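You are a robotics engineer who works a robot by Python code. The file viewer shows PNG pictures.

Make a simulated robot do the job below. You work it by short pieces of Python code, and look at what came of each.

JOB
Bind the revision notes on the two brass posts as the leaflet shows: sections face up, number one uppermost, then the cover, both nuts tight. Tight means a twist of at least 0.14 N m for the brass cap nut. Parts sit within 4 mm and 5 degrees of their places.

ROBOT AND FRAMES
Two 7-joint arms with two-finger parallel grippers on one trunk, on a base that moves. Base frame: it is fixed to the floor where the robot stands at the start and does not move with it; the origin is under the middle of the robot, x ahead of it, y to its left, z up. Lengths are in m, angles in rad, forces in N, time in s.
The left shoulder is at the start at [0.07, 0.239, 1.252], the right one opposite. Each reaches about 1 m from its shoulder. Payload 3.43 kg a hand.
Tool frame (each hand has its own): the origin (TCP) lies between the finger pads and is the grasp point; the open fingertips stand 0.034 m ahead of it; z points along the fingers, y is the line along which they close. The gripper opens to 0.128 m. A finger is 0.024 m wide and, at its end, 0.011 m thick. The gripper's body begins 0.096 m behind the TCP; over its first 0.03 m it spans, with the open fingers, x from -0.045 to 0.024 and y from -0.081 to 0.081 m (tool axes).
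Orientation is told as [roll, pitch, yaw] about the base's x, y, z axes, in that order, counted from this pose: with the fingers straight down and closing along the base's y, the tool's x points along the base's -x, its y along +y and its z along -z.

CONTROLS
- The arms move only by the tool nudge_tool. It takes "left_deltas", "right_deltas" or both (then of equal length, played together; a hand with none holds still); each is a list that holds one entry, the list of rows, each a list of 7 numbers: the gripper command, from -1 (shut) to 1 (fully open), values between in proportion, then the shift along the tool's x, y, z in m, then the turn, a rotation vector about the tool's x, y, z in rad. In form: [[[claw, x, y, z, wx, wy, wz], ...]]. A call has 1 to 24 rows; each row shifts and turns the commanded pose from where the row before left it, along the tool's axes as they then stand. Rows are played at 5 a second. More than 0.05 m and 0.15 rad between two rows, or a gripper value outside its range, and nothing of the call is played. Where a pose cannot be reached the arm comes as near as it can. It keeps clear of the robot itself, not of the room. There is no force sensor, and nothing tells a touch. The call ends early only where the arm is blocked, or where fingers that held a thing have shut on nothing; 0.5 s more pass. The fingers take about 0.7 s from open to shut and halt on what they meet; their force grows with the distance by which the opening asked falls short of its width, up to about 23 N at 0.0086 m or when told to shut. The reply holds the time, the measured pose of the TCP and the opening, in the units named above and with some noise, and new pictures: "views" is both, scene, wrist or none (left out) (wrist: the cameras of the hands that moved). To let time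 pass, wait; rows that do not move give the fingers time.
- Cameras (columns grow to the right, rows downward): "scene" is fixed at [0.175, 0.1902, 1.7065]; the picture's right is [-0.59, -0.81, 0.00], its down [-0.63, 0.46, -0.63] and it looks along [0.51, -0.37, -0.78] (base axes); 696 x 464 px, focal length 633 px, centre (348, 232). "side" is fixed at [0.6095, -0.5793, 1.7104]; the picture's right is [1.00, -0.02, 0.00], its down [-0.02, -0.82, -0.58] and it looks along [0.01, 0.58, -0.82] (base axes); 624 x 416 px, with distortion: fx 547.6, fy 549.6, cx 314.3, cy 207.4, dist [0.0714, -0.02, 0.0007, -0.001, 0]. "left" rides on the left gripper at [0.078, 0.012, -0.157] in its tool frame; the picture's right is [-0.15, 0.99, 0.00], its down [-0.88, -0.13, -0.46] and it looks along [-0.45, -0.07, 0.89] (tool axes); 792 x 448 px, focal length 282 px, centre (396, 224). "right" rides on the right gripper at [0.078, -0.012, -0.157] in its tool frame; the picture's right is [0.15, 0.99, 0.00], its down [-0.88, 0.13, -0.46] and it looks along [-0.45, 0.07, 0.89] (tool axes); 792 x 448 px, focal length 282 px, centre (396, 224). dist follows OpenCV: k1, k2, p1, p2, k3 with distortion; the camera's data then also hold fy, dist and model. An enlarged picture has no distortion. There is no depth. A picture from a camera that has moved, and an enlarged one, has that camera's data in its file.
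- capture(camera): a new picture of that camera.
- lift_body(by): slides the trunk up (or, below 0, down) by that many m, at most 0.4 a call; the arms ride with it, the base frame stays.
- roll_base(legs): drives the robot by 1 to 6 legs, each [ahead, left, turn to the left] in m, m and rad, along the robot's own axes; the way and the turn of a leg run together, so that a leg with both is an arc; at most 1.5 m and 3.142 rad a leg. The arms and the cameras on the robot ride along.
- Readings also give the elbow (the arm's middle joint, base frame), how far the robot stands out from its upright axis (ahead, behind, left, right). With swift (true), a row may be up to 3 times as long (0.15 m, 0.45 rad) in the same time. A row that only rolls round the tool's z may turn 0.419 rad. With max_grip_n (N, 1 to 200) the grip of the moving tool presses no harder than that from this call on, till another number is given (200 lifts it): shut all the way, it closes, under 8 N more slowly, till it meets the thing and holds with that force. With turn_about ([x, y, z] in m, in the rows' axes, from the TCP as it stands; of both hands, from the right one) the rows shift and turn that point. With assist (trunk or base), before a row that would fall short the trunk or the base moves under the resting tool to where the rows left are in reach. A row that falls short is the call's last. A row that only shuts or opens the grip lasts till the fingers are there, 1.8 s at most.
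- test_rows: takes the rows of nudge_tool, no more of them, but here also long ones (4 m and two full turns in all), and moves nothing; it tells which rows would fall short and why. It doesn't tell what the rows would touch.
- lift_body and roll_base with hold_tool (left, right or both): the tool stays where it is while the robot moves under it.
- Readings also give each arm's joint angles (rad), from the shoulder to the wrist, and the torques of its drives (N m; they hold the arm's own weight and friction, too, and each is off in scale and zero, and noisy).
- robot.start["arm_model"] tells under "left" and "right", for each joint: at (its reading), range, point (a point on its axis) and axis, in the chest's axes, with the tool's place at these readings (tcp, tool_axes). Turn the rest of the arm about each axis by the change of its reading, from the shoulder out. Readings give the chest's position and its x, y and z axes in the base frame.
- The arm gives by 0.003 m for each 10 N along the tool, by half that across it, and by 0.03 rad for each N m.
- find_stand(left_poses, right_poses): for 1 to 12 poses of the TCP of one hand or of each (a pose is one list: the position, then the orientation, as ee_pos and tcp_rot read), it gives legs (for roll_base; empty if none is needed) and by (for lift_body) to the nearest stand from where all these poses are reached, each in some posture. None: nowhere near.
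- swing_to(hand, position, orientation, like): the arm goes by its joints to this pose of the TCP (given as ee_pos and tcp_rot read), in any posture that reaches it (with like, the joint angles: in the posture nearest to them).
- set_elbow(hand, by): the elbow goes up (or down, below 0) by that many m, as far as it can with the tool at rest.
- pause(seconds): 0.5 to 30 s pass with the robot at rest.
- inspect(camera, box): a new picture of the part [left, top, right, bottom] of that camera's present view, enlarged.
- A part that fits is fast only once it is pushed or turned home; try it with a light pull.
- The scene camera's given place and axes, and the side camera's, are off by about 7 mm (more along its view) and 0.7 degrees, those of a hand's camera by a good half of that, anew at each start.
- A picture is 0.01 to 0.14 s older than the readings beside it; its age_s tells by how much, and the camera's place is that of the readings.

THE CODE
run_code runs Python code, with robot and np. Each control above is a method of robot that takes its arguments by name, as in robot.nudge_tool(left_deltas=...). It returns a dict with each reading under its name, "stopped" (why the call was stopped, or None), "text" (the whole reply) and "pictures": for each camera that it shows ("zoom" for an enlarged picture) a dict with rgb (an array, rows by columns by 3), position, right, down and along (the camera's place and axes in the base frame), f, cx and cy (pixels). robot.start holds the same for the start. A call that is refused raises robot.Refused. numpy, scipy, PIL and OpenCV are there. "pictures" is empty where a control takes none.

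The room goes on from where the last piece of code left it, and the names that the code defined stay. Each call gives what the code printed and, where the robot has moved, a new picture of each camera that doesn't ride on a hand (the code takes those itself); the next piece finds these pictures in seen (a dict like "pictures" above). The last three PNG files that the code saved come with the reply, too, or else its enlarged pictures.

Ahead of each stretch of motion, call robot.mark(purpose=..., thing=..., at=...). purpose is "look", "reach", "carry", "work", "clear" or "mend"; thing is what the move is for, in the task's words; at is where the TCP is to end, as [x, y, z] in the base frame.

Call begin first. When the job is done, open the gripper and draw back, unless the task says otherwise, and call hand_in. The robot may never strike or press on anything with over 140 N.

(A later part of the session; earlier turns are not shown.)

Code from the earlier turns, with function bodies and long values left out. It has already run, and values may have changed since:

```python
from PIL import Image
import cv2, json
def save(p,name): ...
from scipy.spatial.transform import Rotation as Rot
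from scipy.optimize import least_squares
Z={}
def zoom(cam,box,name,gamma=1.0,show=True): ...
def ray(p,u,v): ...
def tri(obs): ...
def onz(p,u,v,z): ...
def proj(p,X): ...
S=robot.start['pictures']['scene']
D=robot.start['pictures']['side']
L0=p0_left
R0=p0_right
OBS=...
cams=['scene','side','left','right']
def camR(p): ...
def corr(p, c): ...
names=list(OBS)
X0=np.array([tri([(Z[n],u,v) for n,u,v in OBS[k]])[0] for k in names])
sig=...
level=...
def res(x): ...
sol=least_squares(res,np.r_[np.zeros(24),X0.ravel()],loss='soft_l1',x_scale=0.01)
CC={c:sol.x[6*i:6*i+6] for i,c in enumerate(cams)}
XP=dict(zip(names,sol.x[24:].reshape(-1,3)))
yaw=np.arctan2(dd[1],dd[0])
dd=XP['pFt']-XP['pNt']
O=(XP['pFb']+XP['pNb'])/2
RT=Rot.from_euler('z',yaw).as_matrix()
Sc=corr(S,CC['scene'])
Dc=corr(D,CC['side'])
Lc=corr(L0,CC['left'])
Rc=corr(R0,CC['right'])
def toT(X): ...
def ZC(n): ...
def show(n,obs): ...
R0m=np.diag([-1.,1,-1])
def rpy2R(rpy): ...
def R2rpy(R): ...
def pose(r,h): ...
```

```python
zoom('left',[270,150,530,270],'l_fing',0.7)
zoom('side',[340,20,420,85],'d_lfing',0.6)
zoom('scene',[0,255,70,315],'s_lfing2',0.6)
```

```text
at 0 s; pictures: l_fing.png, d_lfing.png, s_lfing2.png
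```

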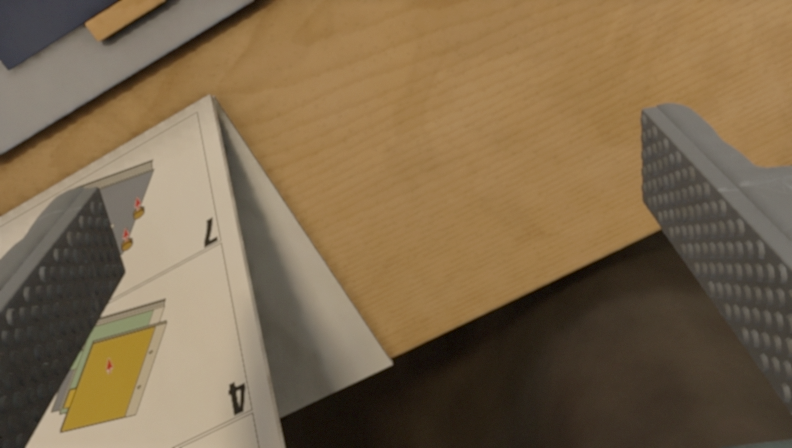

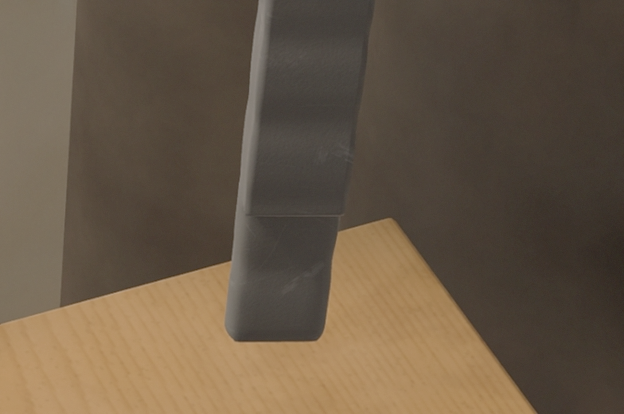

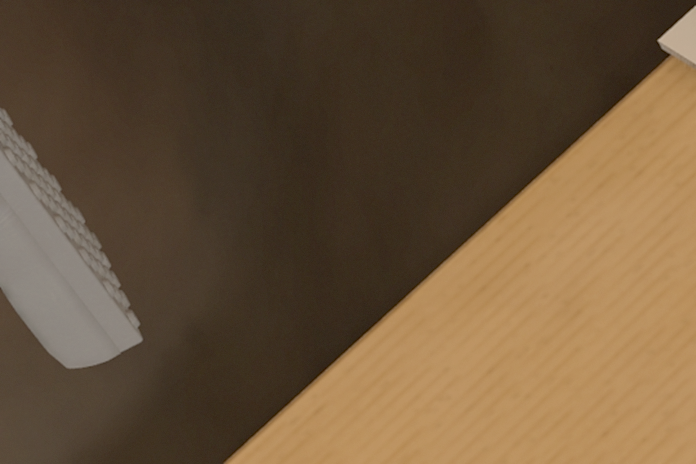

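```python
# average the resting readings
rs=[robot.capture(camera='left') for i in range(8)]
print(rs[0].keys()); 
if 'left_ee_pos' in rs[0]:
    print(np.array([r['right_ee_pos']+r['right_tcp_rot'] if isinstance(r['right_ee_pos'],list) else np.r_[r['right_ee_pos'],r['right_tcp_rot']] for r in rs]))
FO=[('right','r_fing',969/1.5,95/1.5,1,-1,'tip'),('right','r_fing',970/1.5,248/1.5,-1,-1,'tip'),('right','r_rack',333,14,1,1,'tip'),('right','r_rack',302,112,-1,1,'tip'),
('right','s_rfing',935/1.5,351/1.5,1,-1,'tip'),('right','s_rfing',846/1.5,288/1.5,-1,-1,'tip'),('right','s_rfing',493/1.5,641/1.5,1,1,'tip'),
('left','s_lfing',593/1.5,659/1.5,1,-1,'tip'),('left','s_lfing2',143,341,1,1,'tip'),
('left','l_fing',99,187,1,-1,'tip'),('left','l_fing',126,270,-1,-1,'tip'),('left','l_fing',641,111,1,1,'tip'),('left','l_fing',642,200,-1,1,'tip'),
('left','d_lfing',294,215,0,-1,'step'),('right','s_rfing',445.5/1.5,480/1.5,0,1,'step'),('left','s_lfing',607/1.5,458/1.5,-.9,-1,'step'),('right','r_fing',712/1.5,186/1.5,.9,-1,'step')]
def fpt(h,sx,sy,kind,g,e):
    p,R=pose(robot.start,h)
    loc=[sx*g[0],sy*(.064+g[1]),g[2]] if kind=='tip' else [sx*g[0],sy*(.064+g[3]),g[4]]
    return p+R@loc+e[h]
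g0=np.array([.012,.0005,.034,.016,-.004]);gs=np.array([.0005,.001,.0007,.002,.004])
def res2(x):
    C={c:x[6*i:6*i+6] for i,c in enumerate(cams)};g=x[-11:-6];e={'left':x[-6:-3],'right':x[-3:]}
    r=list(res(x[:-11]))
    for h,n,u,v,sx,sy,kind in FO:
        r+=list((proj(corr(Z[n],C[Z[n]['cam']]),fpt(h,sx,sy,kind,g,e))-[u+.5,v+.5])/1.2)
    return np.r_[r,(g-g0)/gs,x[-6:]/.0005]
sol2=least_squares(res2,np.r_[sol.x,g0,np.zeros(6)],loss='soft_l1',f_scale=2,x_scale=0.01)
CC={c:sol2.x[6*i:6*i+6] for i,c in enumerate(cams)};XP=dict(zip(names,sol2.x[24:-11].reshape(-1,3)))
print(CC, np.sqrt(np.mean(sol2.fun**2)),np.abs(sol2.fun).max());print(sol2.x[-11:]);print(sol2.fun[-11-2*len(FO):].round(1))
dd=XP['cFR']-XP['cNR'];yaw=np.arctan2(dd[1],dd[0]);dd=XP['pFt']-XP['pNt'];print(np.degrees(yaw),np.degrees(np.arctan2(dd[1],dd[0])))
O=(XP['pFb']+XP['pNb'])/2;O[2]=np.mean([XP[k][2] for k in['cFL','cNR','cFR']]);RT=Rot.from_euler('z',yaw).as_matrix();print(O)
for k in names: print(k,XP[k],toT(XP[k]))
```

```text
dict_keys(['stopped', 'text', 'taken', 'pictures'])
{'scene': array([ 0.0034, -0.0042,  0.0027, -0.0111,  0.0057,  0.0011]), 'side': array([-0.0021,  0.0016,  0.0081, -0.0012, -0.0006, -0.0074]), 'left': array([ 0.0002,  0.0005, -0.0017,  0.0002,  0.0042,  0.0022]), 'right': array([ 0.0054,  0.004 , -0.0052, -0.0041, -0.0055, -0.0011])} 2.980017384384357 41.894109590642
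[ 0.0114  0.0006  0.0344  0.016  -0.0088 -0.0001  0.0001 -0.0004  0.0001 -0.0002  0.0003]
[ -0.5  -0.6  -0.5  -1.2  -0.2  -2.5   0.3   0.1   0.2  -0.2   0.5  -0.8  -0.3  -1.3  -0.1   1.5   0.3  -1.4   0.2  -0.5  -0.2  -0.2   0.2  -0.8   0.1   0.3
  -1.5   1.9  -1.5   2.5 -28.9 -41.9   0.6   4.8  -1.2   0.1   0.5  -0.   -1.2  -0.2   0.2  -0.8   0.2  -0.3   0.6]
21.34002791760847 21.159393645114932
[0.5649 0.1052 0.8646]
pFt [0.6021 0.1195 0.9004] [39.8 -0.3 35.8]
pNt [0.5277 0.0907 0.9002] [-39.9  -0.   35.6]
pFb [0.6021 0.1196 0.8654] [39.9 -0.2  0.8]
pNb [0.5277 0.0909 0.8653] [-39.9   0.2   0.7]
cFL [0.6598 0.1575 0.8645] [107.4  14.1  -0. ]
cNR [ 0.519  -0.0742  0.8647] [-108.1 -150.4    0.2]
cFR [0.7191 0.004  0.8644] [ 106.8 -150.4   -0.1]
gFR [ 0.6732 -0.0253  0.8687] [  53.3 -161.     4.2]
gFL [ 0.6701 -0.0165  0.8688] [  53.6 -151.7    4.2]
gNR [ 0.5729 -0.0647  0.8685] [ -54.4 -161.2    3.9]
gNL [ 0.5698 -0.0552  0.8687] [ -53.8 -151.3    4.1]
G_tLf [ 0.5545 -0.1518  1.0087] [-103.3 -235.7  144.1]
G_tLb [ 0.5597 -0.1498  1.0089] [ -97.7 -235.6  144.4]
R_tLf [ 0.599  -0.1349  1.0089] [ -55.6 -236.1  144.4]
R_tLb [ 0.6042 -0.1328  1.0089] [ -50.  -236.1  144.4]
P_tLf [ 0.6436 -0.1173  1.009 ] [  -7.7 -235.9  144.4]
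P_tLb [ 0.6489 -0.1153  1.0089] [  -2.  -236.   144.4]
Y_tLf [ 0.6884 -0.1     1.009 ] [  40.3 -236.1  144.5]
Y_tLb [ 0.6936 -0.0981  1.009 ] [  45.9 -236.2  144.5]
C_tLf [ 0.7339 -0.0795  1.0114] [  90.2 -233.6  146.9]
C_tLb [ 0.7361 -0.0788  1.0117] [  92.5 -233.8  147.1]
G_tRf [ 0.6293 -0.3466  1.0092] [-104.4 -444.3  144.7]
G_tRb [ 0.6349 -0.345   1.009 ] [ -98.7 -444.8  144.4]
R_tRf [ 0.6739 -0.3295  1.0091] [ -56.7 -444.6  144.5]
R_tRb [ 0.6794 -0.3278  1.0089] [ -50.9 -445.   144.3]
P_tRf [ 0.7185 -0.3124  1.0091] [  -8.9 -444.9  144.6]
Y_tRf [ 0.7634 -0.2952  1.0091] [  39.2 -445.3  144.6]
Y_tRb [ 0.7688 -0.2933  1.0089] [  44.9 -445.4  144.4]
C_tRf [ 0.8106 -0.2802  1.0124] [  88.6 -448.4  147.9]
C_tRb [ 0.8128 -0.2794  1.0125] [  90.9 -448.4  147.9]
G_bLf [ 0.5546 -0.1519  0.8615] [-103.1 -235.8   -3. ]
G_bLb [ 0.5597 -0.1502  0.8614] [ -97.8 -236.    -3.2]
R_bLb [ 0.6042 -0.1326  0.8615] [ -49.9 -235.9   -3. ]
P_bLb [ 0.6494 -0.1157  0.8616] [  -1.7 -236.5   -3. ]
Y_bLb [ 0.6938 -0.0982  0.8615] [  46.  -236.4   -3. ]
C_bLf [ 0.7344 -0.0798  0.8613] [  90.5 -234.1   -3.3]
G_bRf [ 0.6297 -0.3467  0.8614] [-104.1 -444.5   -3.2]
at 0 s; pictures: none, as the robot has not moved
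```

```python
FO=[f for f in FO if not(f[1]=='s_lfing' and f[6]=='step')]
def res3(x):
    X=dict(zip(names,x[24:-11].reshape(-1,3)));n=np.linalg.norm
    r=[(n(X['pFt']-X['pNt'])-.08)/.0002]+[(n(X[c+'_tLf']-X[c+'_tRf'])-.21)/.0003 for c in 'GRPY']+[(n(X[c+'_tLb']-X[c+'_bLb'])-.148)/.0003 for c in 'GRPY']
    return np.r_[res2(x),r]
sol2=least_squares(res3,sol2.x,loss='soft_l1',f_scale=2,x_scale=0.01)
CC={c:sol2.x[6*i:6*i+6] for i,c in enumerate(cams)};XP=dict(zip(names,sol2.x[24:-11].reshape(-1,3)))
print(CC, np.sqrt(np.mean(sol2.fun**2)),np.abs(sol2.fun).max());print(sol2.x[-11:]);print(sol2.fun[-20-2*len(FO):].round(1))
dd=XP['cFR']-XP['cNR'];y1=np.arctan2(dd[1],dd[0]);dd=XP['pFt']-XP['pNt'];y2=np.arctan2(dd[1],dd[0]);dd=XP['cFL']-XP['cFR'];y3=np.arctan2(-dd[0],dd[1]);dd=XP['P_tLf']-XP['P_tRf'];y4=np.arctan2(-dd[0],dd[1]);print(np.degrees([y1,y2,y3,y4]))
yaw=np.mean([y1,y2,y3,y4])
O=(XP['pFt']+XP['pNt'])/2;O[2]=np.mean([XP[k][2] for k in['cFL','cNR','cFR']]);RT=Rot.from_euler('z',yaw).as_matrix();print(O)
for k in names: print(k,toT(XP[k]),end='; ')
Sc=corr(S,CC['scene']);Dc=corr(D,CC['side']);Lc=corr(L0,CC['left']);Rc=corr(R0,CC['right'])
print()
print('near guide',[toT(onz(ZC('r_base'),u,v,O[2]+.004)) for u,v in[(249,70),(392,44),(391,62),(247,89)]])
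print('far guide',[toT(onz(ZC('r_base'),u,v,O[2]+.004)) for u,v in[(206,412),(323,396),(322,408),(205,425)]])
show('mat FL',[(Sc,104,411),(Dc,331,119),(Lc,428,93)])
show('leaflet bot L',[(Dc,379,174),(Sc,171,312),(Lc,339,168)])
print('table near edge',toT(onz(Sc,503,178,.856)),toT(onz(Dc,181,111,.856)))
print('cabinet top edge',show('c',[(ZC('s_rgrip'),420,315),(Rc,205,194)]))
print([toT(onz(ZC('s_rgrip'),u,v,0.82)) for u,v in[(313,88),(142,320),(240,397)]])
show('kettle spout',[(ZC('s_rgrip'),362,27),(Rc,92,345)])
show('kettle handle',[(ZC('s_rgrip'),590,200),(Rc,105,177)])
```

```text
{'scene': array([ 0.0041, -0.0028,  0.0008, -0.0095,  0.005 ,  0.0015]), 'side': array([-0.0023,  0.0012,  0.0046, -0.0018, -0.0002, -0.0075]), 'left': array([ 0.0006,  0.0008, -0.0024, -0.0003,  0.0047,  0.0027]), 'right': array([ 0.0051,  0.0034, -0.0063, -0.0047, -0.0064, -0.0009])} 0.7747055268406412 6.582359039848361
[ 0.0115  0.0008  0.0345  0.016  -0.01    0.0004  0.0006 -0.0003 -0.0004 -0.0008  0.0002]
[-0.1 -0.9 -0.1 -0.9 -0.2 -3.   0.2  0.3  0.2  0.2  0.1 -0.6 -0.7 -0.7  0.3  0.7 -0.1 -2.3  0.1 -0.6  0.   0.2  0.3 -1.1  0.1  0.7 -1.2  0.6 -1.   0.2  0.3
  6.6 -0.9  0.3  0.6 -0.  -1.5  0.8  1.2 -0.6 -0.8 -1.5  0.3 -0.  -0.9 -1.  -0.3 -0.   0.  -0.2 -0.2 -0. ]
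[21.3322 21.1554 21.1663 21.0304]
[0.5649 0.1055 0.8641]
pFt [40.  -0.  35.9]; pNt [-40.    0.   35.7]; pFb [40.1  0.1  0.8]; pNb [-39.9   0.2   0.7]; cFL [107.7  14.5  -0. ]; cNR [-108.  -151.     0.2]; cFR [ 107.7 -150.4   -0.1]; gFR [  54.1 -161.2    4.1]; gFL [  54.4 -151.8    4.2]; gNR [ -53.9 -161.6    3.9]; gNL [ -53.4 -151.7    4.1]; G_tLf [-102.9 -236.2  144.4]; G_tLb [ -97.3 -236.2  144.7]; R_tLf [ -55.1 -236.5  144.7]; R_tLb [ -49.4 -236.6  144.7]; P_tLf [  -7.  -236.3  144.8]; P_tLb [  -1.3 -236.5  144.7]; Y_tLf [  41.2 -236.4  144.8]; Y_tLb [  46.8 -236.6  144.8]; C_tLf [  91.2 -233.8  147.2]; C_tLb [  93.6 -234.   147.5]; G_tRf [-103.4 -445.9  144.8]; G_tRb [ -97.6 -446.3  144.6]; R_tRf [ -55.4 -446.2  144.7]; R_tRb [ -49.7 -446.4  144.5]; P_tRf [  -7.5 -446.2  144.8]; Y_tRf [  40.8 -446.4  144.8]; Y_tRb [  46.5 -446.6  144.6]; C_tRf [  90.4 -449.4  148.1]; C_tRb [  92.7 -449.5  148.2]; G_bLf [-102.5 -236.5   -3.2]; G_bLb [ -97.2 -236.8   -3.3]; R_bLb [ -49.2 -236.6   -3.3]; P_bLb [  -0.8 -237.2   -3.2]; Y_bLb [  47.  -236.8   -3.2]; C_bLf [  91.8 -234.5   -3.5]; G_bRf [-103.1 -446.1   -3.4]; 
near guide [array([-119.3, -102. ,    4. ]), array([-118. ,  -35.1,    4. ]), array([-108.1,  -33.9,    4. ]), array([-108.9, -101.8,    4. ])]
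far guide [array([ 106.8, -102.2,    4. ]), array([109.1, -34.5,   4. ]), array([118.9, -33.7,   4. ]), array([ 117.5, -101.8,    4. ])]
mat FL [0.6613 0.2467 0.8578] [140.9  96.9  -6.4] [0.0005, 0.0016, 0.002]
leaflet bot L [0.7499 0.0982 0.8571] [169.9 -73.6  -7.1] [0.0005, 0.001, 0.0008]
table near edge [-149.2 -617.6   -8.1] [-149.6  239.9   -8.1]
c [ 0.6129 -0.6945  0.8406] [-244.2 -763.4  -23.6] [0.0013, 0.0013]
cabinet top edge [ 0.6129 -0.6945  0.8406]
[array([  -42.5, -1036.4,   -44.1]), array([ -43.1, -654.5,  -44.1]), array([-149.5, -617.8,  -44.1])]
kettle spout [ 0.7854 -0.7634  1.0102] [-108.2 -889.9  146.1] [0.0137, 0.0137]
kettle handle [ 0.4761 -0.5749  1.1165] [-328.5 -602.4  252.4] [0.0028, 0.0028]
at 0 s; pictures: none, as the robot has not moved
```

```python
AM=robot.start['arm_model']
last=robot.start
def fk(h,q,rd=None,pts=False):
    rd=rd or last;m=AM[h];R=np.eye(3);t=np.zeros(3);P=[]
    for i in range(7):
        a=np.array(m['axis'][i]);a=a/np.linalg.norm(a);c=np.array(m['point'][i]);P.append(R@c+t)
        Ri=Rot.from_rotvec(a*(q[i]-m['at'][i])).as_matrix();t=t+R@(c-Ri@c);R=R@Ri
    Cp=np.array(rd['chest position']);Ca=np.array(rd['chest axes']).T
    p=Cp+Ca@(R@m['tcp']+t);Rt=Ca@R@np.array(m['tool_axes']).T
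    return (p,Rt,np.array([Cp+Ca@x for x in P])) if pts else (p,Rt)
print(fk('right',last['right_joint angles']))
def ik(h,p,R,q0,w=0.002):
    lo,hi=np.array(AM[h]['range']).T
    def f(q):
        a,B=fk(h,q);return np.r_[a-p,0.3*Rot.from_matrix(R.T@B).as_rotvec(),w*(q-q0)]
    s=least_squares(f,np.clip(q0,lo+.03,hi-.03),bounds=(lo+.02,hi-.02));return s.x,np.linalg.norm(s.fun[:6])
def H(R=np.eye(3),p=(0,0,0)):
    M=np.eye(4);M[:3,:3]=R;M[:3,3]=p;return M
inv=np.linalg.inv
def Tr(u,v,z): return H(p=np.array([u,v,z])/1000.)
def Rx(a,ax='x'): return H(Rot.from_euler(ax,a,degrees=True).as_matrix())
def Ry(a): return Rx(a,'y')
def Rz(a): return Rx(a,'z')
WT=H(RT,O)
Rrack=np.array([[0,1,0],[0,0,-1],[-1,0,0]],float).T
rackU={'G':-100.2,'R':-52.3,'P':-4.3,'Y':43.8,'C':92.0}
def pageRack(c): return WT@H(Rrack,np.array([rackU[c],-341.4,-3.3+(14.4 if c=='C' else 12)])/1000)
def graspInPage(phi,side,tip=(-78,-110)):
    a=np.radians(phi);z=np.array([np.cos(a),np.sin(a),0]);x=side*np.array([-np.sin(a),np.cos(a),0]);y=np.cross(z,x)
    return H(np.stack([x,y,z],1),np.array([tip[0],tip[1],0])/1000-.034*z)
def Hof(r,h):
    p,R=pose(r,h);return H(R,p)
CMD={h:H(R0m,robot.start[h+'_ee_pos']) for h in('left','right')}
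def torows(M0,Ms,gs):
    rows=[]
    for M,g in zip(Ms,gs):
        d=inv(M0)@M;rows.append([float(g)]+list(map(float,d[:3,3]))+list(map(float,Rot.from_matrix(d[:3,:3]).as_rotvec())));M0=M
    return rows
def lerp(A,B,s):
    return H(A[:3,:3]@Rot.from_rotvec(s*Rot.from_matrix(A[:3,:3].T@B[:3,:3]).as_rotvec()).as_matrix(),A[:3,3]*(1-s)+B[:3,3]*s)
for side in(-1,1):
  for phi in(25,35,45):
    G=graspInPage(phi,side);g=pageRack('P')@G
    seq=[g@Tr(0,0,-70),g,Tr(0,0,170)@g,WT@Tr(0,0,60)@G,WT@Tr(0,0,15)@G,WT@Tr(0,0,15)@G@Tr(0,0,-60)]
    r=robot.test_rows(right_deltas=[torows(CMD['right'],seq,[0]*9)])
    print(side,phi,r['text'][:400])
    q=np.array(last['right_joint angles']);A=CMD['right']
    for B in seq:
        for s_ in(.25,.5,.75,1): M=lerp(A,B,s_);q,e=ik('right',M[:3,3],M[:3,:3],q)
        A=B;print('   ',q.round(2),round(e,4),fk('right',q,pts=True)[2][3].round(2))
```

```text
(array([ 0.4607, -0.3816,  1.137 ]), array([[-1.    , -0.0007,  0.0045],
       [-0.0007,  1.    ,  0.0002],
       [-0.0045,  0.0002, -1.    ]]))
-1 25 right hand would fall short: row 1, 2, 3 (row 1: joint 6 at its end (1 is at the shoulder); short by 0.071 m and 0.384 rad; another posture of the arm reaches the last pose; with assist the robot looks for a place from which the rows are in reach)
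    [ 1.45  0.5  -2.03  0.18 -0.17  1.99 -2.11] 0.0557 [ 0.46 -0.42  1.19]
    [ 1.4   0.43 -2.01  0.17 -0.16  1.97 -2.11] 0.0239 [ 0.46 -0.39  1.17]
    [ 1.69  0.51 -2.17  0.38 -0.    1.99 -1.91] 0.0153 [ 0.46 -0.42  1.28]
    [ 1.12  0.75 -2.13  2.15  1.97  0.97 -2.58] 0.0 [ 0.36 -0.51  1.09]
    [ 1.05  0.72 -2.14  2.03  1.88  0.99 -2.5 ] 0.0 [ 0.36 -0.5   1.07]
    [ 1.03  0.83 -2.2   2.11  1.76  1.01 -2.49] 0.0 [ 0.32 -0.54  1.08]
-1 35 right hand would fall short: row 1, 2 (row 1: joint 6 at its end (1 is at the shoulder); short by 0.043 m and 0.227 rad; another posture of the arm reaches the last pose; with assist the robot looks for a place from which the rows are in reach)
    [ 1.47  0.47 -1.47  0.18 -0.84  1.99 -2.07] 0.033 [ 0.46 -0.41  1.22]
    [ 1.4   0.41 -1.43  0.17 -0.85  1.96 -2.07] 0.0054 [ 0.47 -0.38  1.19]
    [ 1.74  0.46 -2.16  0.34 -0.16  1.99 -1.93] 0.0023 [ 0.46 -0.41  1.3 ]
    [ 1.16  0.81 -2.11  2.07  1.74  0.76 -2.33] 0.0001 [ 0.35 -0.53  1.11]
    [ 1.09  0.76 -2.13  1.96  1.64  0.8  -2.25] 0.0 [ 0.35 -0.52  1.09]
    [ 1.09  0.88 -2.19  2.02  1.51  0.83 -2.19] 0.0 [ 0.32 -0.55  1.1 ]
-1 45 right hand would fall short: row 1 (row 1: joint 6 at its end (1 is at the shoulder); short by 0.01 m and 0.052 rad; another posture of the arm reaches the last pose; with assist the robot looks for a place from which the rows are in reach)
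    [ 1.5   0.43 -1.17  0.18 -1.27  1.99 -2.05] 0.0092 [ 0.47 -0.39  1.24]
    [ 1.34  0.54 -1.11  0.6  -1.2   1.84 -1.82] 0.0 [ 0.44 -0.44  1.18]
    [ 1.61  0.55 -1.22  0.58 -1.06  1.99 -1.66] 0.0 [ 0.45 -0.44  1.28]
    [ 0.46  0.83 -1.07  1.97 -0.2   0.2  -0.59] 0.0 [ 0.22 -0.54  0.98]
    [ 0.39  0.78 -1.04  1.86 -0.22  0.28 -0.64] 0.0 [ 0.21 -0.52  0.96]
    [ 0.29  0.89 -0.96  1.89 -0.18  0.38 -0.68] 0.0 [ 0.17 -0.56  0.98]
1 25 right hand would fall short: row 1, 2, 3, 4 (row 1: joint 7 at its end (1 is at the shoulder); short by 0.205 m and 1.466 rad; another posture of the arm reaches the last pose; with assist the robot looks for a place from which the rows are in reach)
    [ 0.78  0.44  0.2   1.72 -1.27  1.99 -2.98] 0.3966 [ 0.36 -0.43  1.  ]
    [ 0.75  0.4   0.11  1.83 -1.34  1.99 -2.98] 0.3811 [ 0.36 -0.41  0.99]
    [ 0.95  0.38  0.18  1.71 -1.19  1.99 -2.98] 0.316 [ 0.41 -0.41  1.05]
    [-0.19 -0.17  0.09  2.15 -1.97  1.03 -2.7 ] 0.0 [ 0.02 -0.17  0.83]
    [-0.21 -0.17  0.09  2.03 -1.88  0.98 -2.86] 0.0 [ 0.01 -0.17  0.83]
    [-0.3  -0.1   0.16  2.11 -1.76  1.02 -2.88] 0.0 [-0.03 -0.2   0.84]
1 35 right hand would fall short: row 1, 2, 3, 4 (row 1: joint 7 at its end (1 is at the shoulder); short by 0.195 m and 1.396 rad; another posture of the arm reaches the last pose; with assist the robot looks for a place from which the rows are in reach)
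    [ 0.86  0.52 -0.01  1.82 -1.35  1.99 -2.98] 0.3925 [ 0.37 -0.45  1.04]
    [ 0.83  0.49 -0.1   1.91 -1.42  1.99 -2.98] 0.3793 [ 0.37 -0.44  1.02]
    [ 1.01  0.47  0.01  1.77 -1.23  1.99 -2.98] 0.3227 [ 0.41 -0.43  1.08]
    [-0.08 -0.18  0.18  2.07 -1.87  1.27 -2.74] 0.0 [ 0.07 -0.17  0.83]
    [-0.11 -0.18  0.2   1.96 -1.81  1.24 -2.88] 0.0 [ 0.06 -0.17  0.83]
    [-0.17 -0.11  0.27  2.02 -1.7   1.29 -2.88] 0.0 [ 0.03 -0.2   0.83]
1 45 right hand would fall short: row 1, 2, 3, 4 (row 1: joint 7 at its end (1 is at the shoulder); short by 0.189 m and 1.344 rad; another posture of the arm reaches the last pose; with assist the robot looks for a place from which the rows are in reach)
    [ 0.97  0.6  -0.25  1.91 -1.43  1.99 -2.98] 0.3836 [ 0.38 -0.47  1.07]
    [ 0.93  0.56 -0.34  1.99 -1.52  1.99 -2.98] 0.3727 [ 0.38 -0.46  1.06]
    [ 1.1   0.54 -0.19  1.84 -1.28  1.99 -2.98] 0.3262 [ 0.41 -0.45  1.11]
    [ 0.03 -0.16  0.25  1.97 -1.79  1.48 -2.76] 0.0 [ 0.11 -0.18  0.83]
    [ 0.   -0.16  0.26  1.86 -1.76  1.46 -2.89] 0.0 [ 0.1  -0.18  0.83]
    [-0.04 -0.09  0.34  1.89 -1.66  1.52 -2.88] 0.0 [ 0.09 -0.21  0.82]
at 0 s; pictures: scene, side
```

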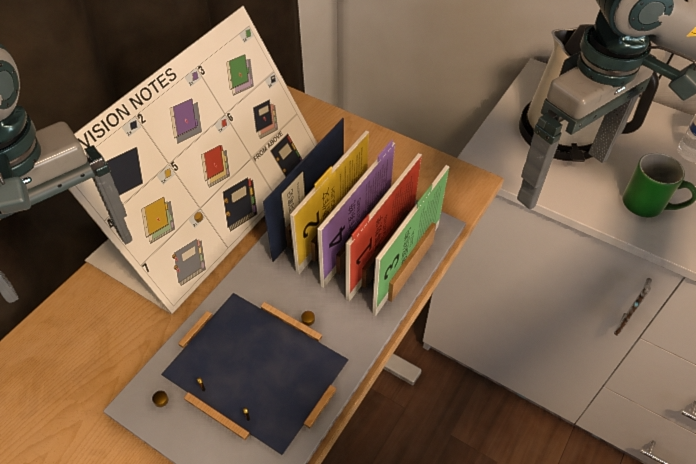

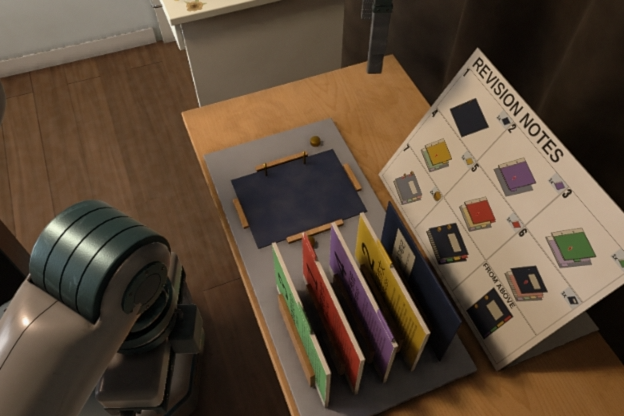

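```python
print(r.keys(),r['text'])
for u,v,z in[(367,153,.03),(380,151,.03),(510,119,.03),(523,118,.03),(476,56,.25),(543,64,.25),(630,5,.25),(447,0,.25),(476,56,.1),(543,64,.1),(354,168,0),(305,0,0),(678,88,0),(670,140,0)]:
    X=onz(Rc,u,v,z);print((u,v),X,toT(X))
for u,v,z in[(200,105,0),(183,48,0),(168,22,.85),(270,0,.85)]:
    X=onz(Dc,u,v,z);print('side',(u,v),X,toT(X))
print('robot',toT([0,0,0]),'scene cam',toT(Sc['position']),'side cam',toT(Dc['position']))
def fake(u,v,hd,dz):
    p=O+RT@np.array([u,v,0])/1000;R=Rot.from_euler('z',hd,degrees=True).as_matrix()
    return {'chest position':[p[0]+.002,p[1],1.2523+dz],'chest axes':R.T}
def cyc(c,phi,side=-1):
    G=graspInPage(phi,side);g=pageRack(c)@G
    return [g@Tr(0,0,-60),g,Tr(0,0,170)@g,WT@Tr(0,0,60)@G,WT@Tr(0,0,15)@G,WT@Tr(0,0,15)@G@Tr(0,0,-60)]
for st in[(-565,106,21,.1),(-530,0,21,.12),(-530,-50,21,.12),(-500,-50,21,.15),(-500,0,10,.12),(-480,-50,0,.12),(-530,-50,21,0)]:
    last=fake(*st);print(st,last['chest position'])
    for c in 'CG':
        seq=cyc(c,35);q=np.array(robot.start['right_joint angles']);A=H(*fk('right',q)[::-1]);out=[]
        for B in seq:
            for s_ in(.25,.5,.75,1): M=lerp(A,B,s_);q,e=ik('right',M[:3,3],M[:3,:3],q)
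            A=B;out.append('%s %.3f %s'%(q.round(2),e,toT(fk('right',q,pts=True)[2][3]).round()))
        print('  ',c,out[0],'|',out[2],'|',out[4])
last=robot.start
```

```text
dict_keys(['stopped', 'text', 'right hand would fall short', 'pictures']) right hand would fall short: row 1, 2, 3, 4 (row 1: joint 7 at its end (1 is at the shoulder); short by 0.189 m and 1.344 rad; another posture of the arm reaches the last pose; with assist the robot looks for a place from which the rows are in reach)
(367, 153) [ 0.7004 -0.4814  0.03  ] [ -85.6 -596.2 -834.1]
(380, 151) [ 0.6831 -0.4248  0.03  ] [ -81.3 -537.2 -834.1]
(510, 119) [0.4691 0.1046 0.03  ] [ -89.7   33.8 -834.1]
(523, 118) [0.4573 0.1577 0.03  ] [ -81.5   87.5 -834.1]
(476, 56) [ 0.2877 -0.151   0.25  ] [-351.1 -139.1 -614.1]
(543, 64) [0.2781 0.0689 0.25  ] [-280.6   69.4 -614.1]
(630, 5) [0.0949 0.2664 0.25  ] [-380.2  319.7 -614.1]
(447, 0) [ 0.1615 -0.275   0.25  ] [-513.6 -209.2 -614.1]
(476, 56) [ 0.2735 -0.1167  0.1   ] [-352.  -102.  -764.1]
(543, 64) [0.2625 0.1347 0.1   ] [-271.5  136.4 -764.1]
(354, 168) [ 0.7868 -0.5372  0.    ] [ -25.2 -679.5 -864.1]
(305, 0) [ 0.1827 -0.7641  0.    ] [-670.5 -672.8 -864.1]
(678, 88) [0.254  0.7625 0.    ] [ -52.6  724.9 -864.1]
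(670, 140) [0.4527 0.8525 0.    ] [ 165.1  737.2 -864.1]
side (200, 105) [0.1457 1.1697 0.    ] [  -6.5 1143.8 -864.1]
side (183, 48) [0.0295 1.5451 0.    ] [  20.6 1535.8 -864.1]
side (168, 22) [0.2699 0.5841 0.85  ] [-102.3  552.8  -14.1]
side (270, 0) [0.5176 0.6731 0.85  ] [160.9 546.4 -14.1]
robot [-564.9  105.6 -864.1] scene cam [-335.   215.3  843.6] side cam [-207.2 -652.3  841.8]
(-565, 106, 21, 0.1) [np.float64(0.001742810024124351), np.float64(0.0002942983691698181), 1.3523]
   C [ 1.22  0.8  -0.91  0.17 -1.24  1.89 -2.14] 0.051 [-195. -424.  400.] | [ 1.51  0.79 -1.72  0.19 -0.56  1.99 -2.01] 0.010 [-177. -416.  467.] | [ 0.51  1.01 -1.73  1.8   1.39  0.96 -2.16] 0.000 [-380. -479.  264.]
   G [ 0.79  1.3  -1.02  0.97 -0.73  1.71 -2.02] 0.000 [-388. -539.  402.] | [ 0.91  1.45 -0.93  1.32 -0.69  1.68 -1.69] 0.000 [-427. -556.  457.] | [ 0.03  0.96 -1.05  1.8   1.09  0.64 -2.01] 0.000 [-474. -468.  221.]
(-530, 0, 21, 0.12) [np.float64(0.07266283420629488), np.float64(-0.08591098087752344), 1.3723]
   C [ 0.98  0.9  -0.89  0.69 -1.04  1.74 -1.87] 0.000 [-215. -560.  369.] | [ 1.07  1.02 -0.84  1.1  -0.96  1.69 -1.49] 0.000 [-241. -593.  412.] | [-0.37  0.47 -0.45  1.84 -0.04  0.28 -1.31] 0.000 [-575. -420.  135.]
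   G [ 0.69  1.45 -1.14  1.48 -0.61  1.31 -1.94] 0.000 [-403. -661.  456.] | [ 0.84  1.57 -1.02  1.75 -0.62  1.33 -1.61] 0.000 [-432. -668.  503.] | [-0.24  0.63 -0.71  1.84  0.77  0.37 -2.02] 0.000 [-525. -474.  155.]
(-530, -50, 21, 0.12) [np.float64(0.09072052536140196), np.float64(-0.13253629363944242), 1.3723]
   C [ 0.91  0.94 -0.88  0.93 -0.99  1.6  -1.73] 0.000 [-235. -621.  360.] | [ 1.04  1.02 -0.85  1.25 -0.95  1.58 -1.39] 0.000 [-244. -643.  405.] | [-0.36  0.35 -0.46  1.84 -0.25  0.23 -1.19] 0.000 [-580. -423.  118.]
   G [ 0.68  1.45 -1.14  1.62 -0.64  1.19 -1.85] 0.000 [-404. -711.  456.] | [ 0.84  1.55 -1.01  1.88 -0.66  1.21 -1.51] 0.000 [-425. -717.  497.] | [-0.31  0.44 -0.59  1.84  0.38  0.24 -1.76] 0.000 [-556. -456.  124.]
(-500, -50, 21, 0.15) [np.float64(0.11869571301855336), np.float64(-0.12170167894637815), 1.4022999999999999]
   C [ 0.82  0.99 -0.9   1.03 -0.95  1.53 -1.76] 0.000 [-234. -635.  381.] | [ 0.95  1.1  -0.86  1.36 -0.92  1.49 -1.42] 0.000 [-245. -659.  430.] | [-0.4   0.35 -0.48  1.76 -0.12  0.33 -1.36] 0.000 [-566. -421.  152.]
   G [ 0.63  1.48 -1.2   1.65 -0.6   1.12 -1.96] 0.000 [-384. -713.  490.] | [ 0.78  1.61 -1.07  1.93 -0.63  1.13 -1.62] 0.000 [-415. -718.  541.] | [-0.29  0.49 -0.72  1.76  0.61  0.39 -1.98] 0.000 [-522. -474.  161.]
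(-500, 0, 10, 0.12) [np.float64(0.10063802186344623), np.float64(-0.07507636618445915), 1.3723]
   C [ 1.09  0.66 -0.91  0.6  -1.16  1.79 -1.87] 0.000 [-210. -548.  365.] | [ 1.15  0.78 -0.86  1.04 -1.06  1.74 -1.47] 0.000 [-238. -584.  398.] | [-0.28  0.44 -0.58  1.82 -0.43  0.28 -0.95] 0.000 [-592. -397.  122.]
   G [ 0.75  1.21 -1.    1.46 -0.84  1.44 -1.76] 0.000 [-426. -657.  393.] | [ 0.91  1.29 -0.93  1.73 -0.79  1.44 -1.44] 0.000 [-437. -668.  438.] | [-0.22  0.51 -0.68  1.82 -0.01  0.26 -1.32] 0.000 [-575. -423.  129.]
(-480, -50, 0, 0.12) [np.float64(0.13734583812332096), np.float64(-0.11447860248433528), 1.3723]
   C [ 1.11  0.46 -0.95  0.71 -1.2   1.73 -1.77] 0.000 [-227. -584.  351.] | [ 1.18  0.54 -0.9   1.08 -1.12  1.7  -1.38] 0.000 [-240. -612.  386.] | [-0.2   0.34 -0.74  1.78 -0.8   0.26 -0.67] 0.000 [-601. -390.  101.]
   G [ 0.82  0.98 -0.98  1.54 -0.99  1.46 -1.58] 0.000 [-436. -688.  345.] | [ 0.98  1.02 -0.93  1.79 -0.92  1.45 -1.26] 0.000 [-428. -702.  390.] | [-0.16  0.38 -0.81  1.78 -0.55  0.22 -0.89] 0.000 [-592. -409.  104.]
(-530, -50, 21, 0) [np.float64(0.09072052536140196), np.float64(-0.13253629363944242), 1.2523]
   C [ 1.06  1.03 -0.87  1.09 -0.95  1.66 -1.52] 0.000 [-242. -643.  289.] | [ 1.25  1.03 -0.85  1.25 -0.92  1.69 -1.21] 0.000 [-227. -644.  335.] | [-0.34  0.48 -0.52  2.21 -0.44 -0.12 -0.92] 0.000 [-566. -473.   14.]
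   G [ 0.89  1.56 -1.1   1.74 -0.63  1.3  -1.64] 0.000 [-430. -717.  379.] | [ 1.08  1.55 -0.92  1.88 -0.62  1.4  -1.25] 0.000 [-425. -717.  390.] | [-0.37  0.44 -0.47  2.21  0.1  -0.11 -1.47] 0.000 [-578. -457.   10.]
at 0 s; pictures: none, as the robot has not moved
```

```python
tgt=O+RT@np.array([-.505,-.03,0]);th=yaw-0.002
V=np.array([[np.sin(th),-(1-np.cos(th))],[1-np.cos(th),np.sin(th)]])/th
leg=np.linalg.solve(V,tgt[:2]-[0.0035,-0.0012]);print(tgt,leg,th)
at=tgt+RT@np.array([.462,-.382,0]);at[2]=1.2935
robot.mark(purpose='reach',thing='section 4',at=[float(x) for x in at])
r=robot.lift_body(by=0.16);print(r['stopped'])
last=robot.roll_base(legs=[[float(leg[0]),float(leg[1]),float(th)]]);print(last['text'])
```

```text
[ 0.1048 -0.1049  0.8641] [ 0.0811 -0.1211] 0.3675049329300134
None
time_s: 5.0
left_ee_pos: [0.7033, 0.3294, 1.2905]
left_tcp_rot: [0.001, 0.003, 0.365]
left_width: 0.1279
left_joint angles: [1.593, 0.461, -1.267, 1.279, 1.496, -1.876, 0.81]
left_joint torques: [30.75, 0.12, 9.22, 1.38, -0.04, 0.17, -0.08]
left_elbow: [0.3955, 0.4377, 1.432]
right_ee_pos: [0.6723, -0.2954, 1.2937]
right_tcp_rot: [0.0, 0.001, 0.364]
right_width: 0.1278
right_joint angles: [1.326, 1.145, -0.888, 2.142, -1.401, 2.007, -2.143]
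right_joint torques: [13.89, 5.17, 8.46, -1.38, -0.1, 0.17, 0.01]
right_elbow: [0.5735, -0.5866, 1.3847]
trunk travel left (down, up): [-0.892, 0.048]
robot x, y, heading: [0.1008, -0.1045, 0.363]
stands out: [0.774, 0.299, 0.485, 0.704]
chest position: [0.1061, -0.1044, 1.4117]
chest axes: [[0.9341, 0.357, -0.0036], [-0.357, 0.9341, 0.0006], [0.0036, 0.0007, 1.0]]
at 5 s; pictures: scene, side
```

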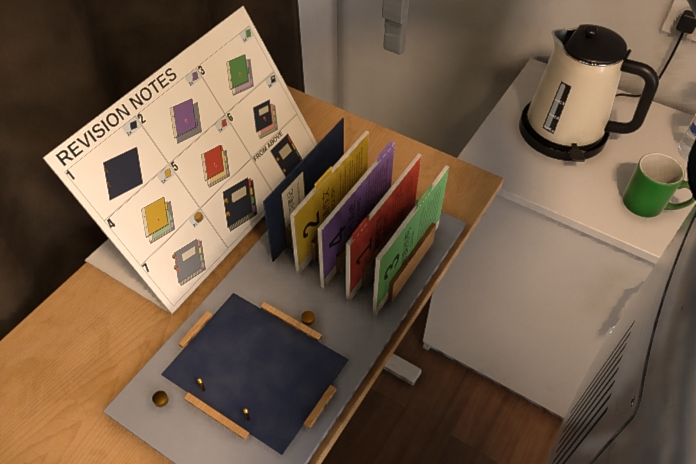

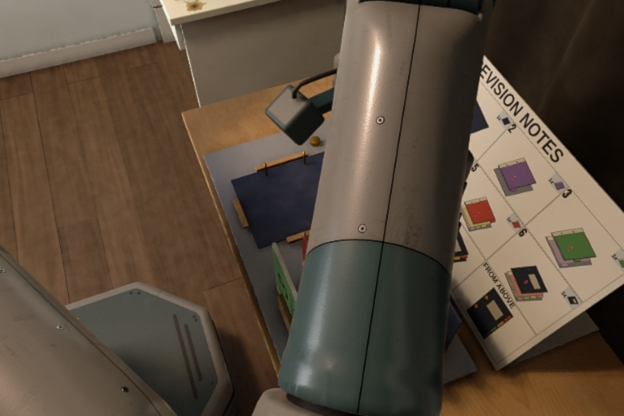

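```python
def cap(c,name=None):
    p=robot.capture(camera=c)['pictures'][c];p['cam']=c;Z[name or c]=p;return corr(p,CC[c])
def overlay(c,pts,name,gamma=.8,col=(255,0,0),sc=1):
    im=(255*(c['rgb']/255.)**gamma).astype(np.uint8)
    if sc!=1: im=cv2.resize(im,None,fx=sc,fy=sc,interpolation=cv2.INTER_CUBIC)
    im=np.ascontiguousarray(im)
    for X in pts:
        q=proj(c,X)*sc-.5
        if np.abs(q).max()<1e4: cv2.circle(im,(int(round(q[0])),int(round(q[1]))),1,col,-1)
    Image.fromarray(im).save(name+'.png')
def zoomAt(cam,X,w,name,gamma=.7,show=True):
    p=cap(cam);d=np.array(X)-p['position'];xy=np.array([d@p['right'],d@p['down']])/(d@p['along'])
    if 'dist' in p: r2=xy@xy;xy=xy*(1+p['dist'][0]*r2+p['dist'][1]*r2*r2)
    Hh,Ww=p['rgb'].shape[:2];q=xy*p['f']+[p['cx'],p['cy']];h=w*Hh/Ww
    l=float(np.clip(q[0]-w/2,0,Ww-w));t=float(np.clip(q[1]-h/2,0,Hh-h))
    zoom(cam,[l,t,l+w,t+h],name,gamma,show);return ZC(name)
def W(u,v,z): return O+RT@np.array([u,v,z])/1000
c=cap('right');overlay(c,XP.values(),'right')
c=zoomAt('right',W(-20,-100,0),220,'r1_base',show=False);overlay(c,XP.values(),'r1_base',sc=1.5)
c=zoomAt('right',W(-30,-340,130),260,'r1_rack',show=False);overlay(c,XP.values(),'r1_rack',sc=1.5)
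CMD={h:Hof(last,h) for h in('left','right')}
for c_ in 'PC':
    print(robot.test_rows(right_deltas=[torows(CMD['right'],cyc(c_,35),[0]*9)])['text'])
print(toT(CMD['right'][:3,3]),[toT(M[:3,3]) for M in cyc('P',35)])
```

```text
every row is in reach
every row is in reach
[ -44.6 -412.6  429.6] [array([  -4.3, -496.4,  172.6]), array([  -4.3, -447.3,  138.2]), array([  -4.3, -447.3,  308.2]), array([-105.9, -129.5,   60. ]), array([-105.9, -129.5,   15. ]), array([-155. , -163.9,   15. ])]
at 5 s; pictures: scene, side, right.png, r1_base.png, r1_rack.png
```

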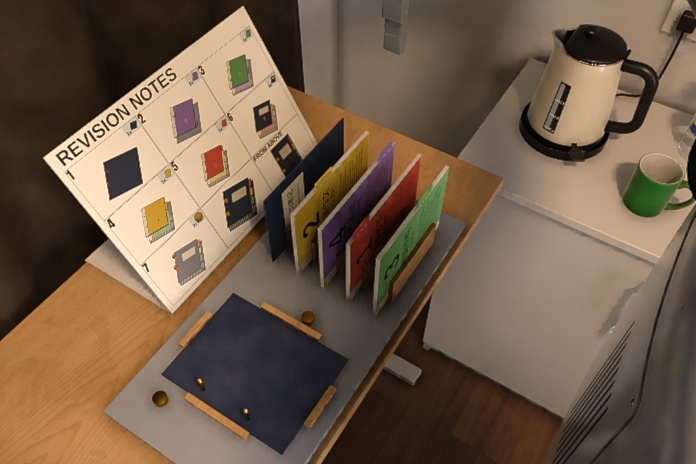

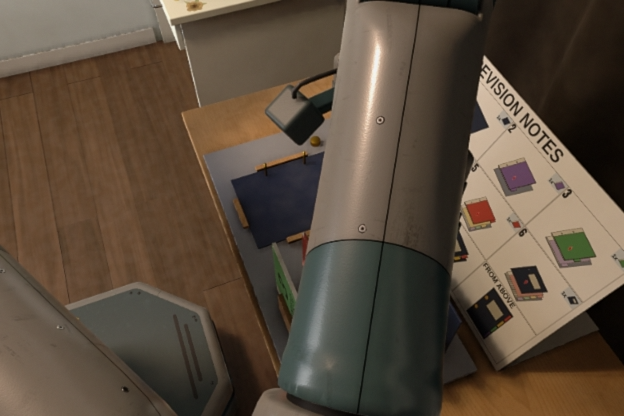

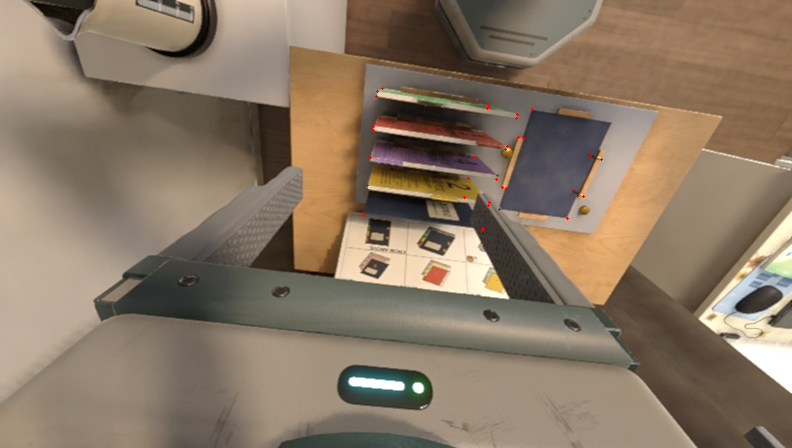

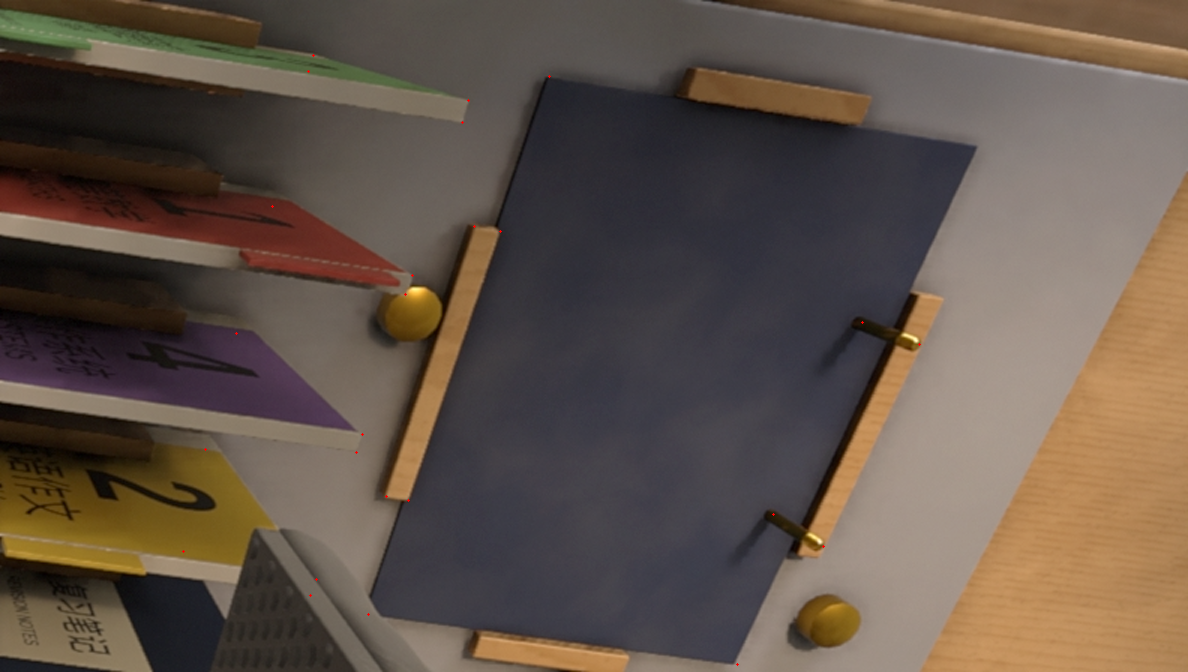

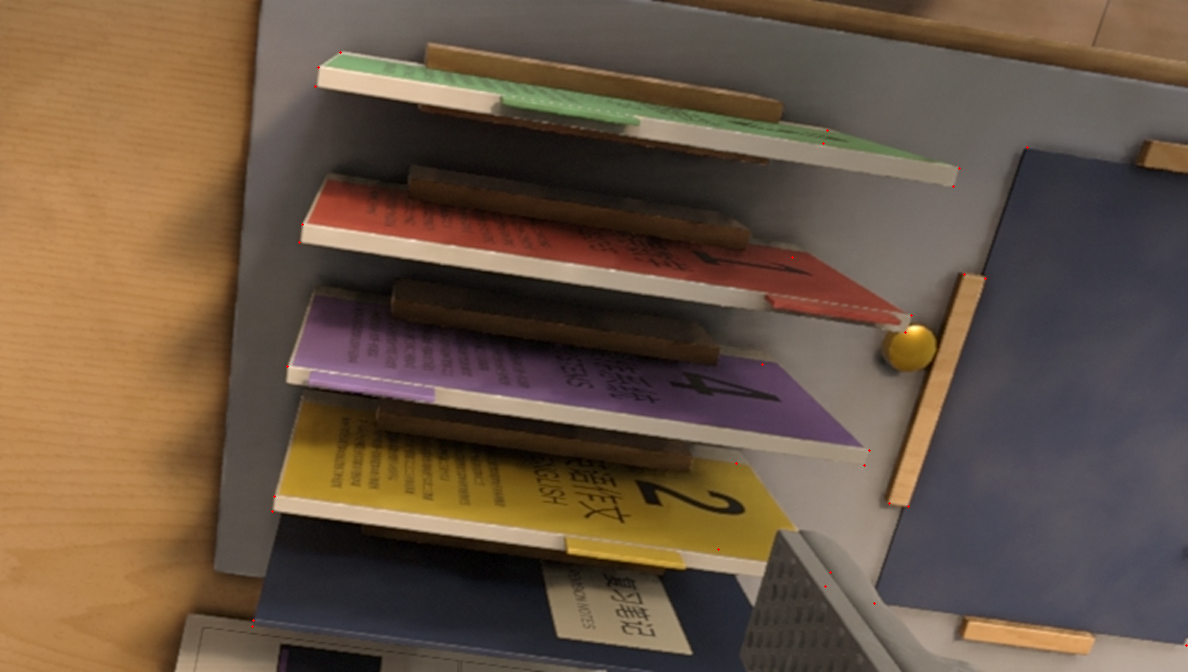

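```python
M0=Hof(robot.start,'right')
def inTool(X,M=M0): return ((inv(M)@np.r_[X,1])[:3]*1000).round(1)
for n,a,b in[('rail front',(730/1.5,164/1.5),(607,309)),('rail rear',(759/1.5,88/1.5),(637,365))]:
    X,r=tri([(ZC('s_rfing'),*a),(Rc,*b)]);print(n,inTool(X),r)
X,r=tri([(ZC('s_rfing'),791/1.5,101/1.5),(Rc,573,325)]);print('screw',inTool(X),r)
X,r=tri([(ZC('s_rfing'),887/1.5,45/1.5),(Rc,491,316)]);print('screw',inTool(X),r)
def boxpts(lo,hi,st=4):
    P=[]
    for ax in range(3):
        o=[i for i in range(3) if i!=ax]
        for a in(lo[o[0]],hi[o[0]]):
            for b in(lo[o[1]],hi[o[1]]):
                for t in np.linspace(lo[ax],hi[ax],max(2,int((hi[ax]-lo[ax])/st)+1)):
                    p=np.zeros(3);p[ax]=t;p[o[0]]=a;p[o[1]]=b;P.append(p)
    return np.array(P)/1000
def ap(M,P): return P@M[:3,:3].T+M[:3,3]
P=np.r_[boxpts((-45,-81,-126),(24,81,-96)),boxpts((58,-35,-190),(110,12,-145))]
overlay(ZC('s_rgrip'),ap(M0,P),'o1',sc=1.5)
c=ZC('right')
print('table edge',[toT(onz(c,u,v,.857)) for u,v in[(290,46),(721,116)]],[toT(onz(ZC('r1_base'),u/1.5,v/1.5,.857)) for u,v in[(900,8),(1186,47)]])
```

```text
rail front [ 25.1  65.8 -98.6] [0.0007, 0.0007]
rail rear [  23.1   63.9 -114.6] [0.0008, 0.0008]
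screw [  23.6   52.  -104.6] [0.0001, 0.0001]
screw [  23.6   27.9 -104.3] [0.0001, 0.0001]
table edge [array([-149. , -620. ,   -7.1]), array([-148.6,  226.7,   -7.1])] [array([-147.2,  -31.8,   -7.1]), array([-149.5,   76.4,   -7.1])]
at 5 s; pictures: o1.png
```

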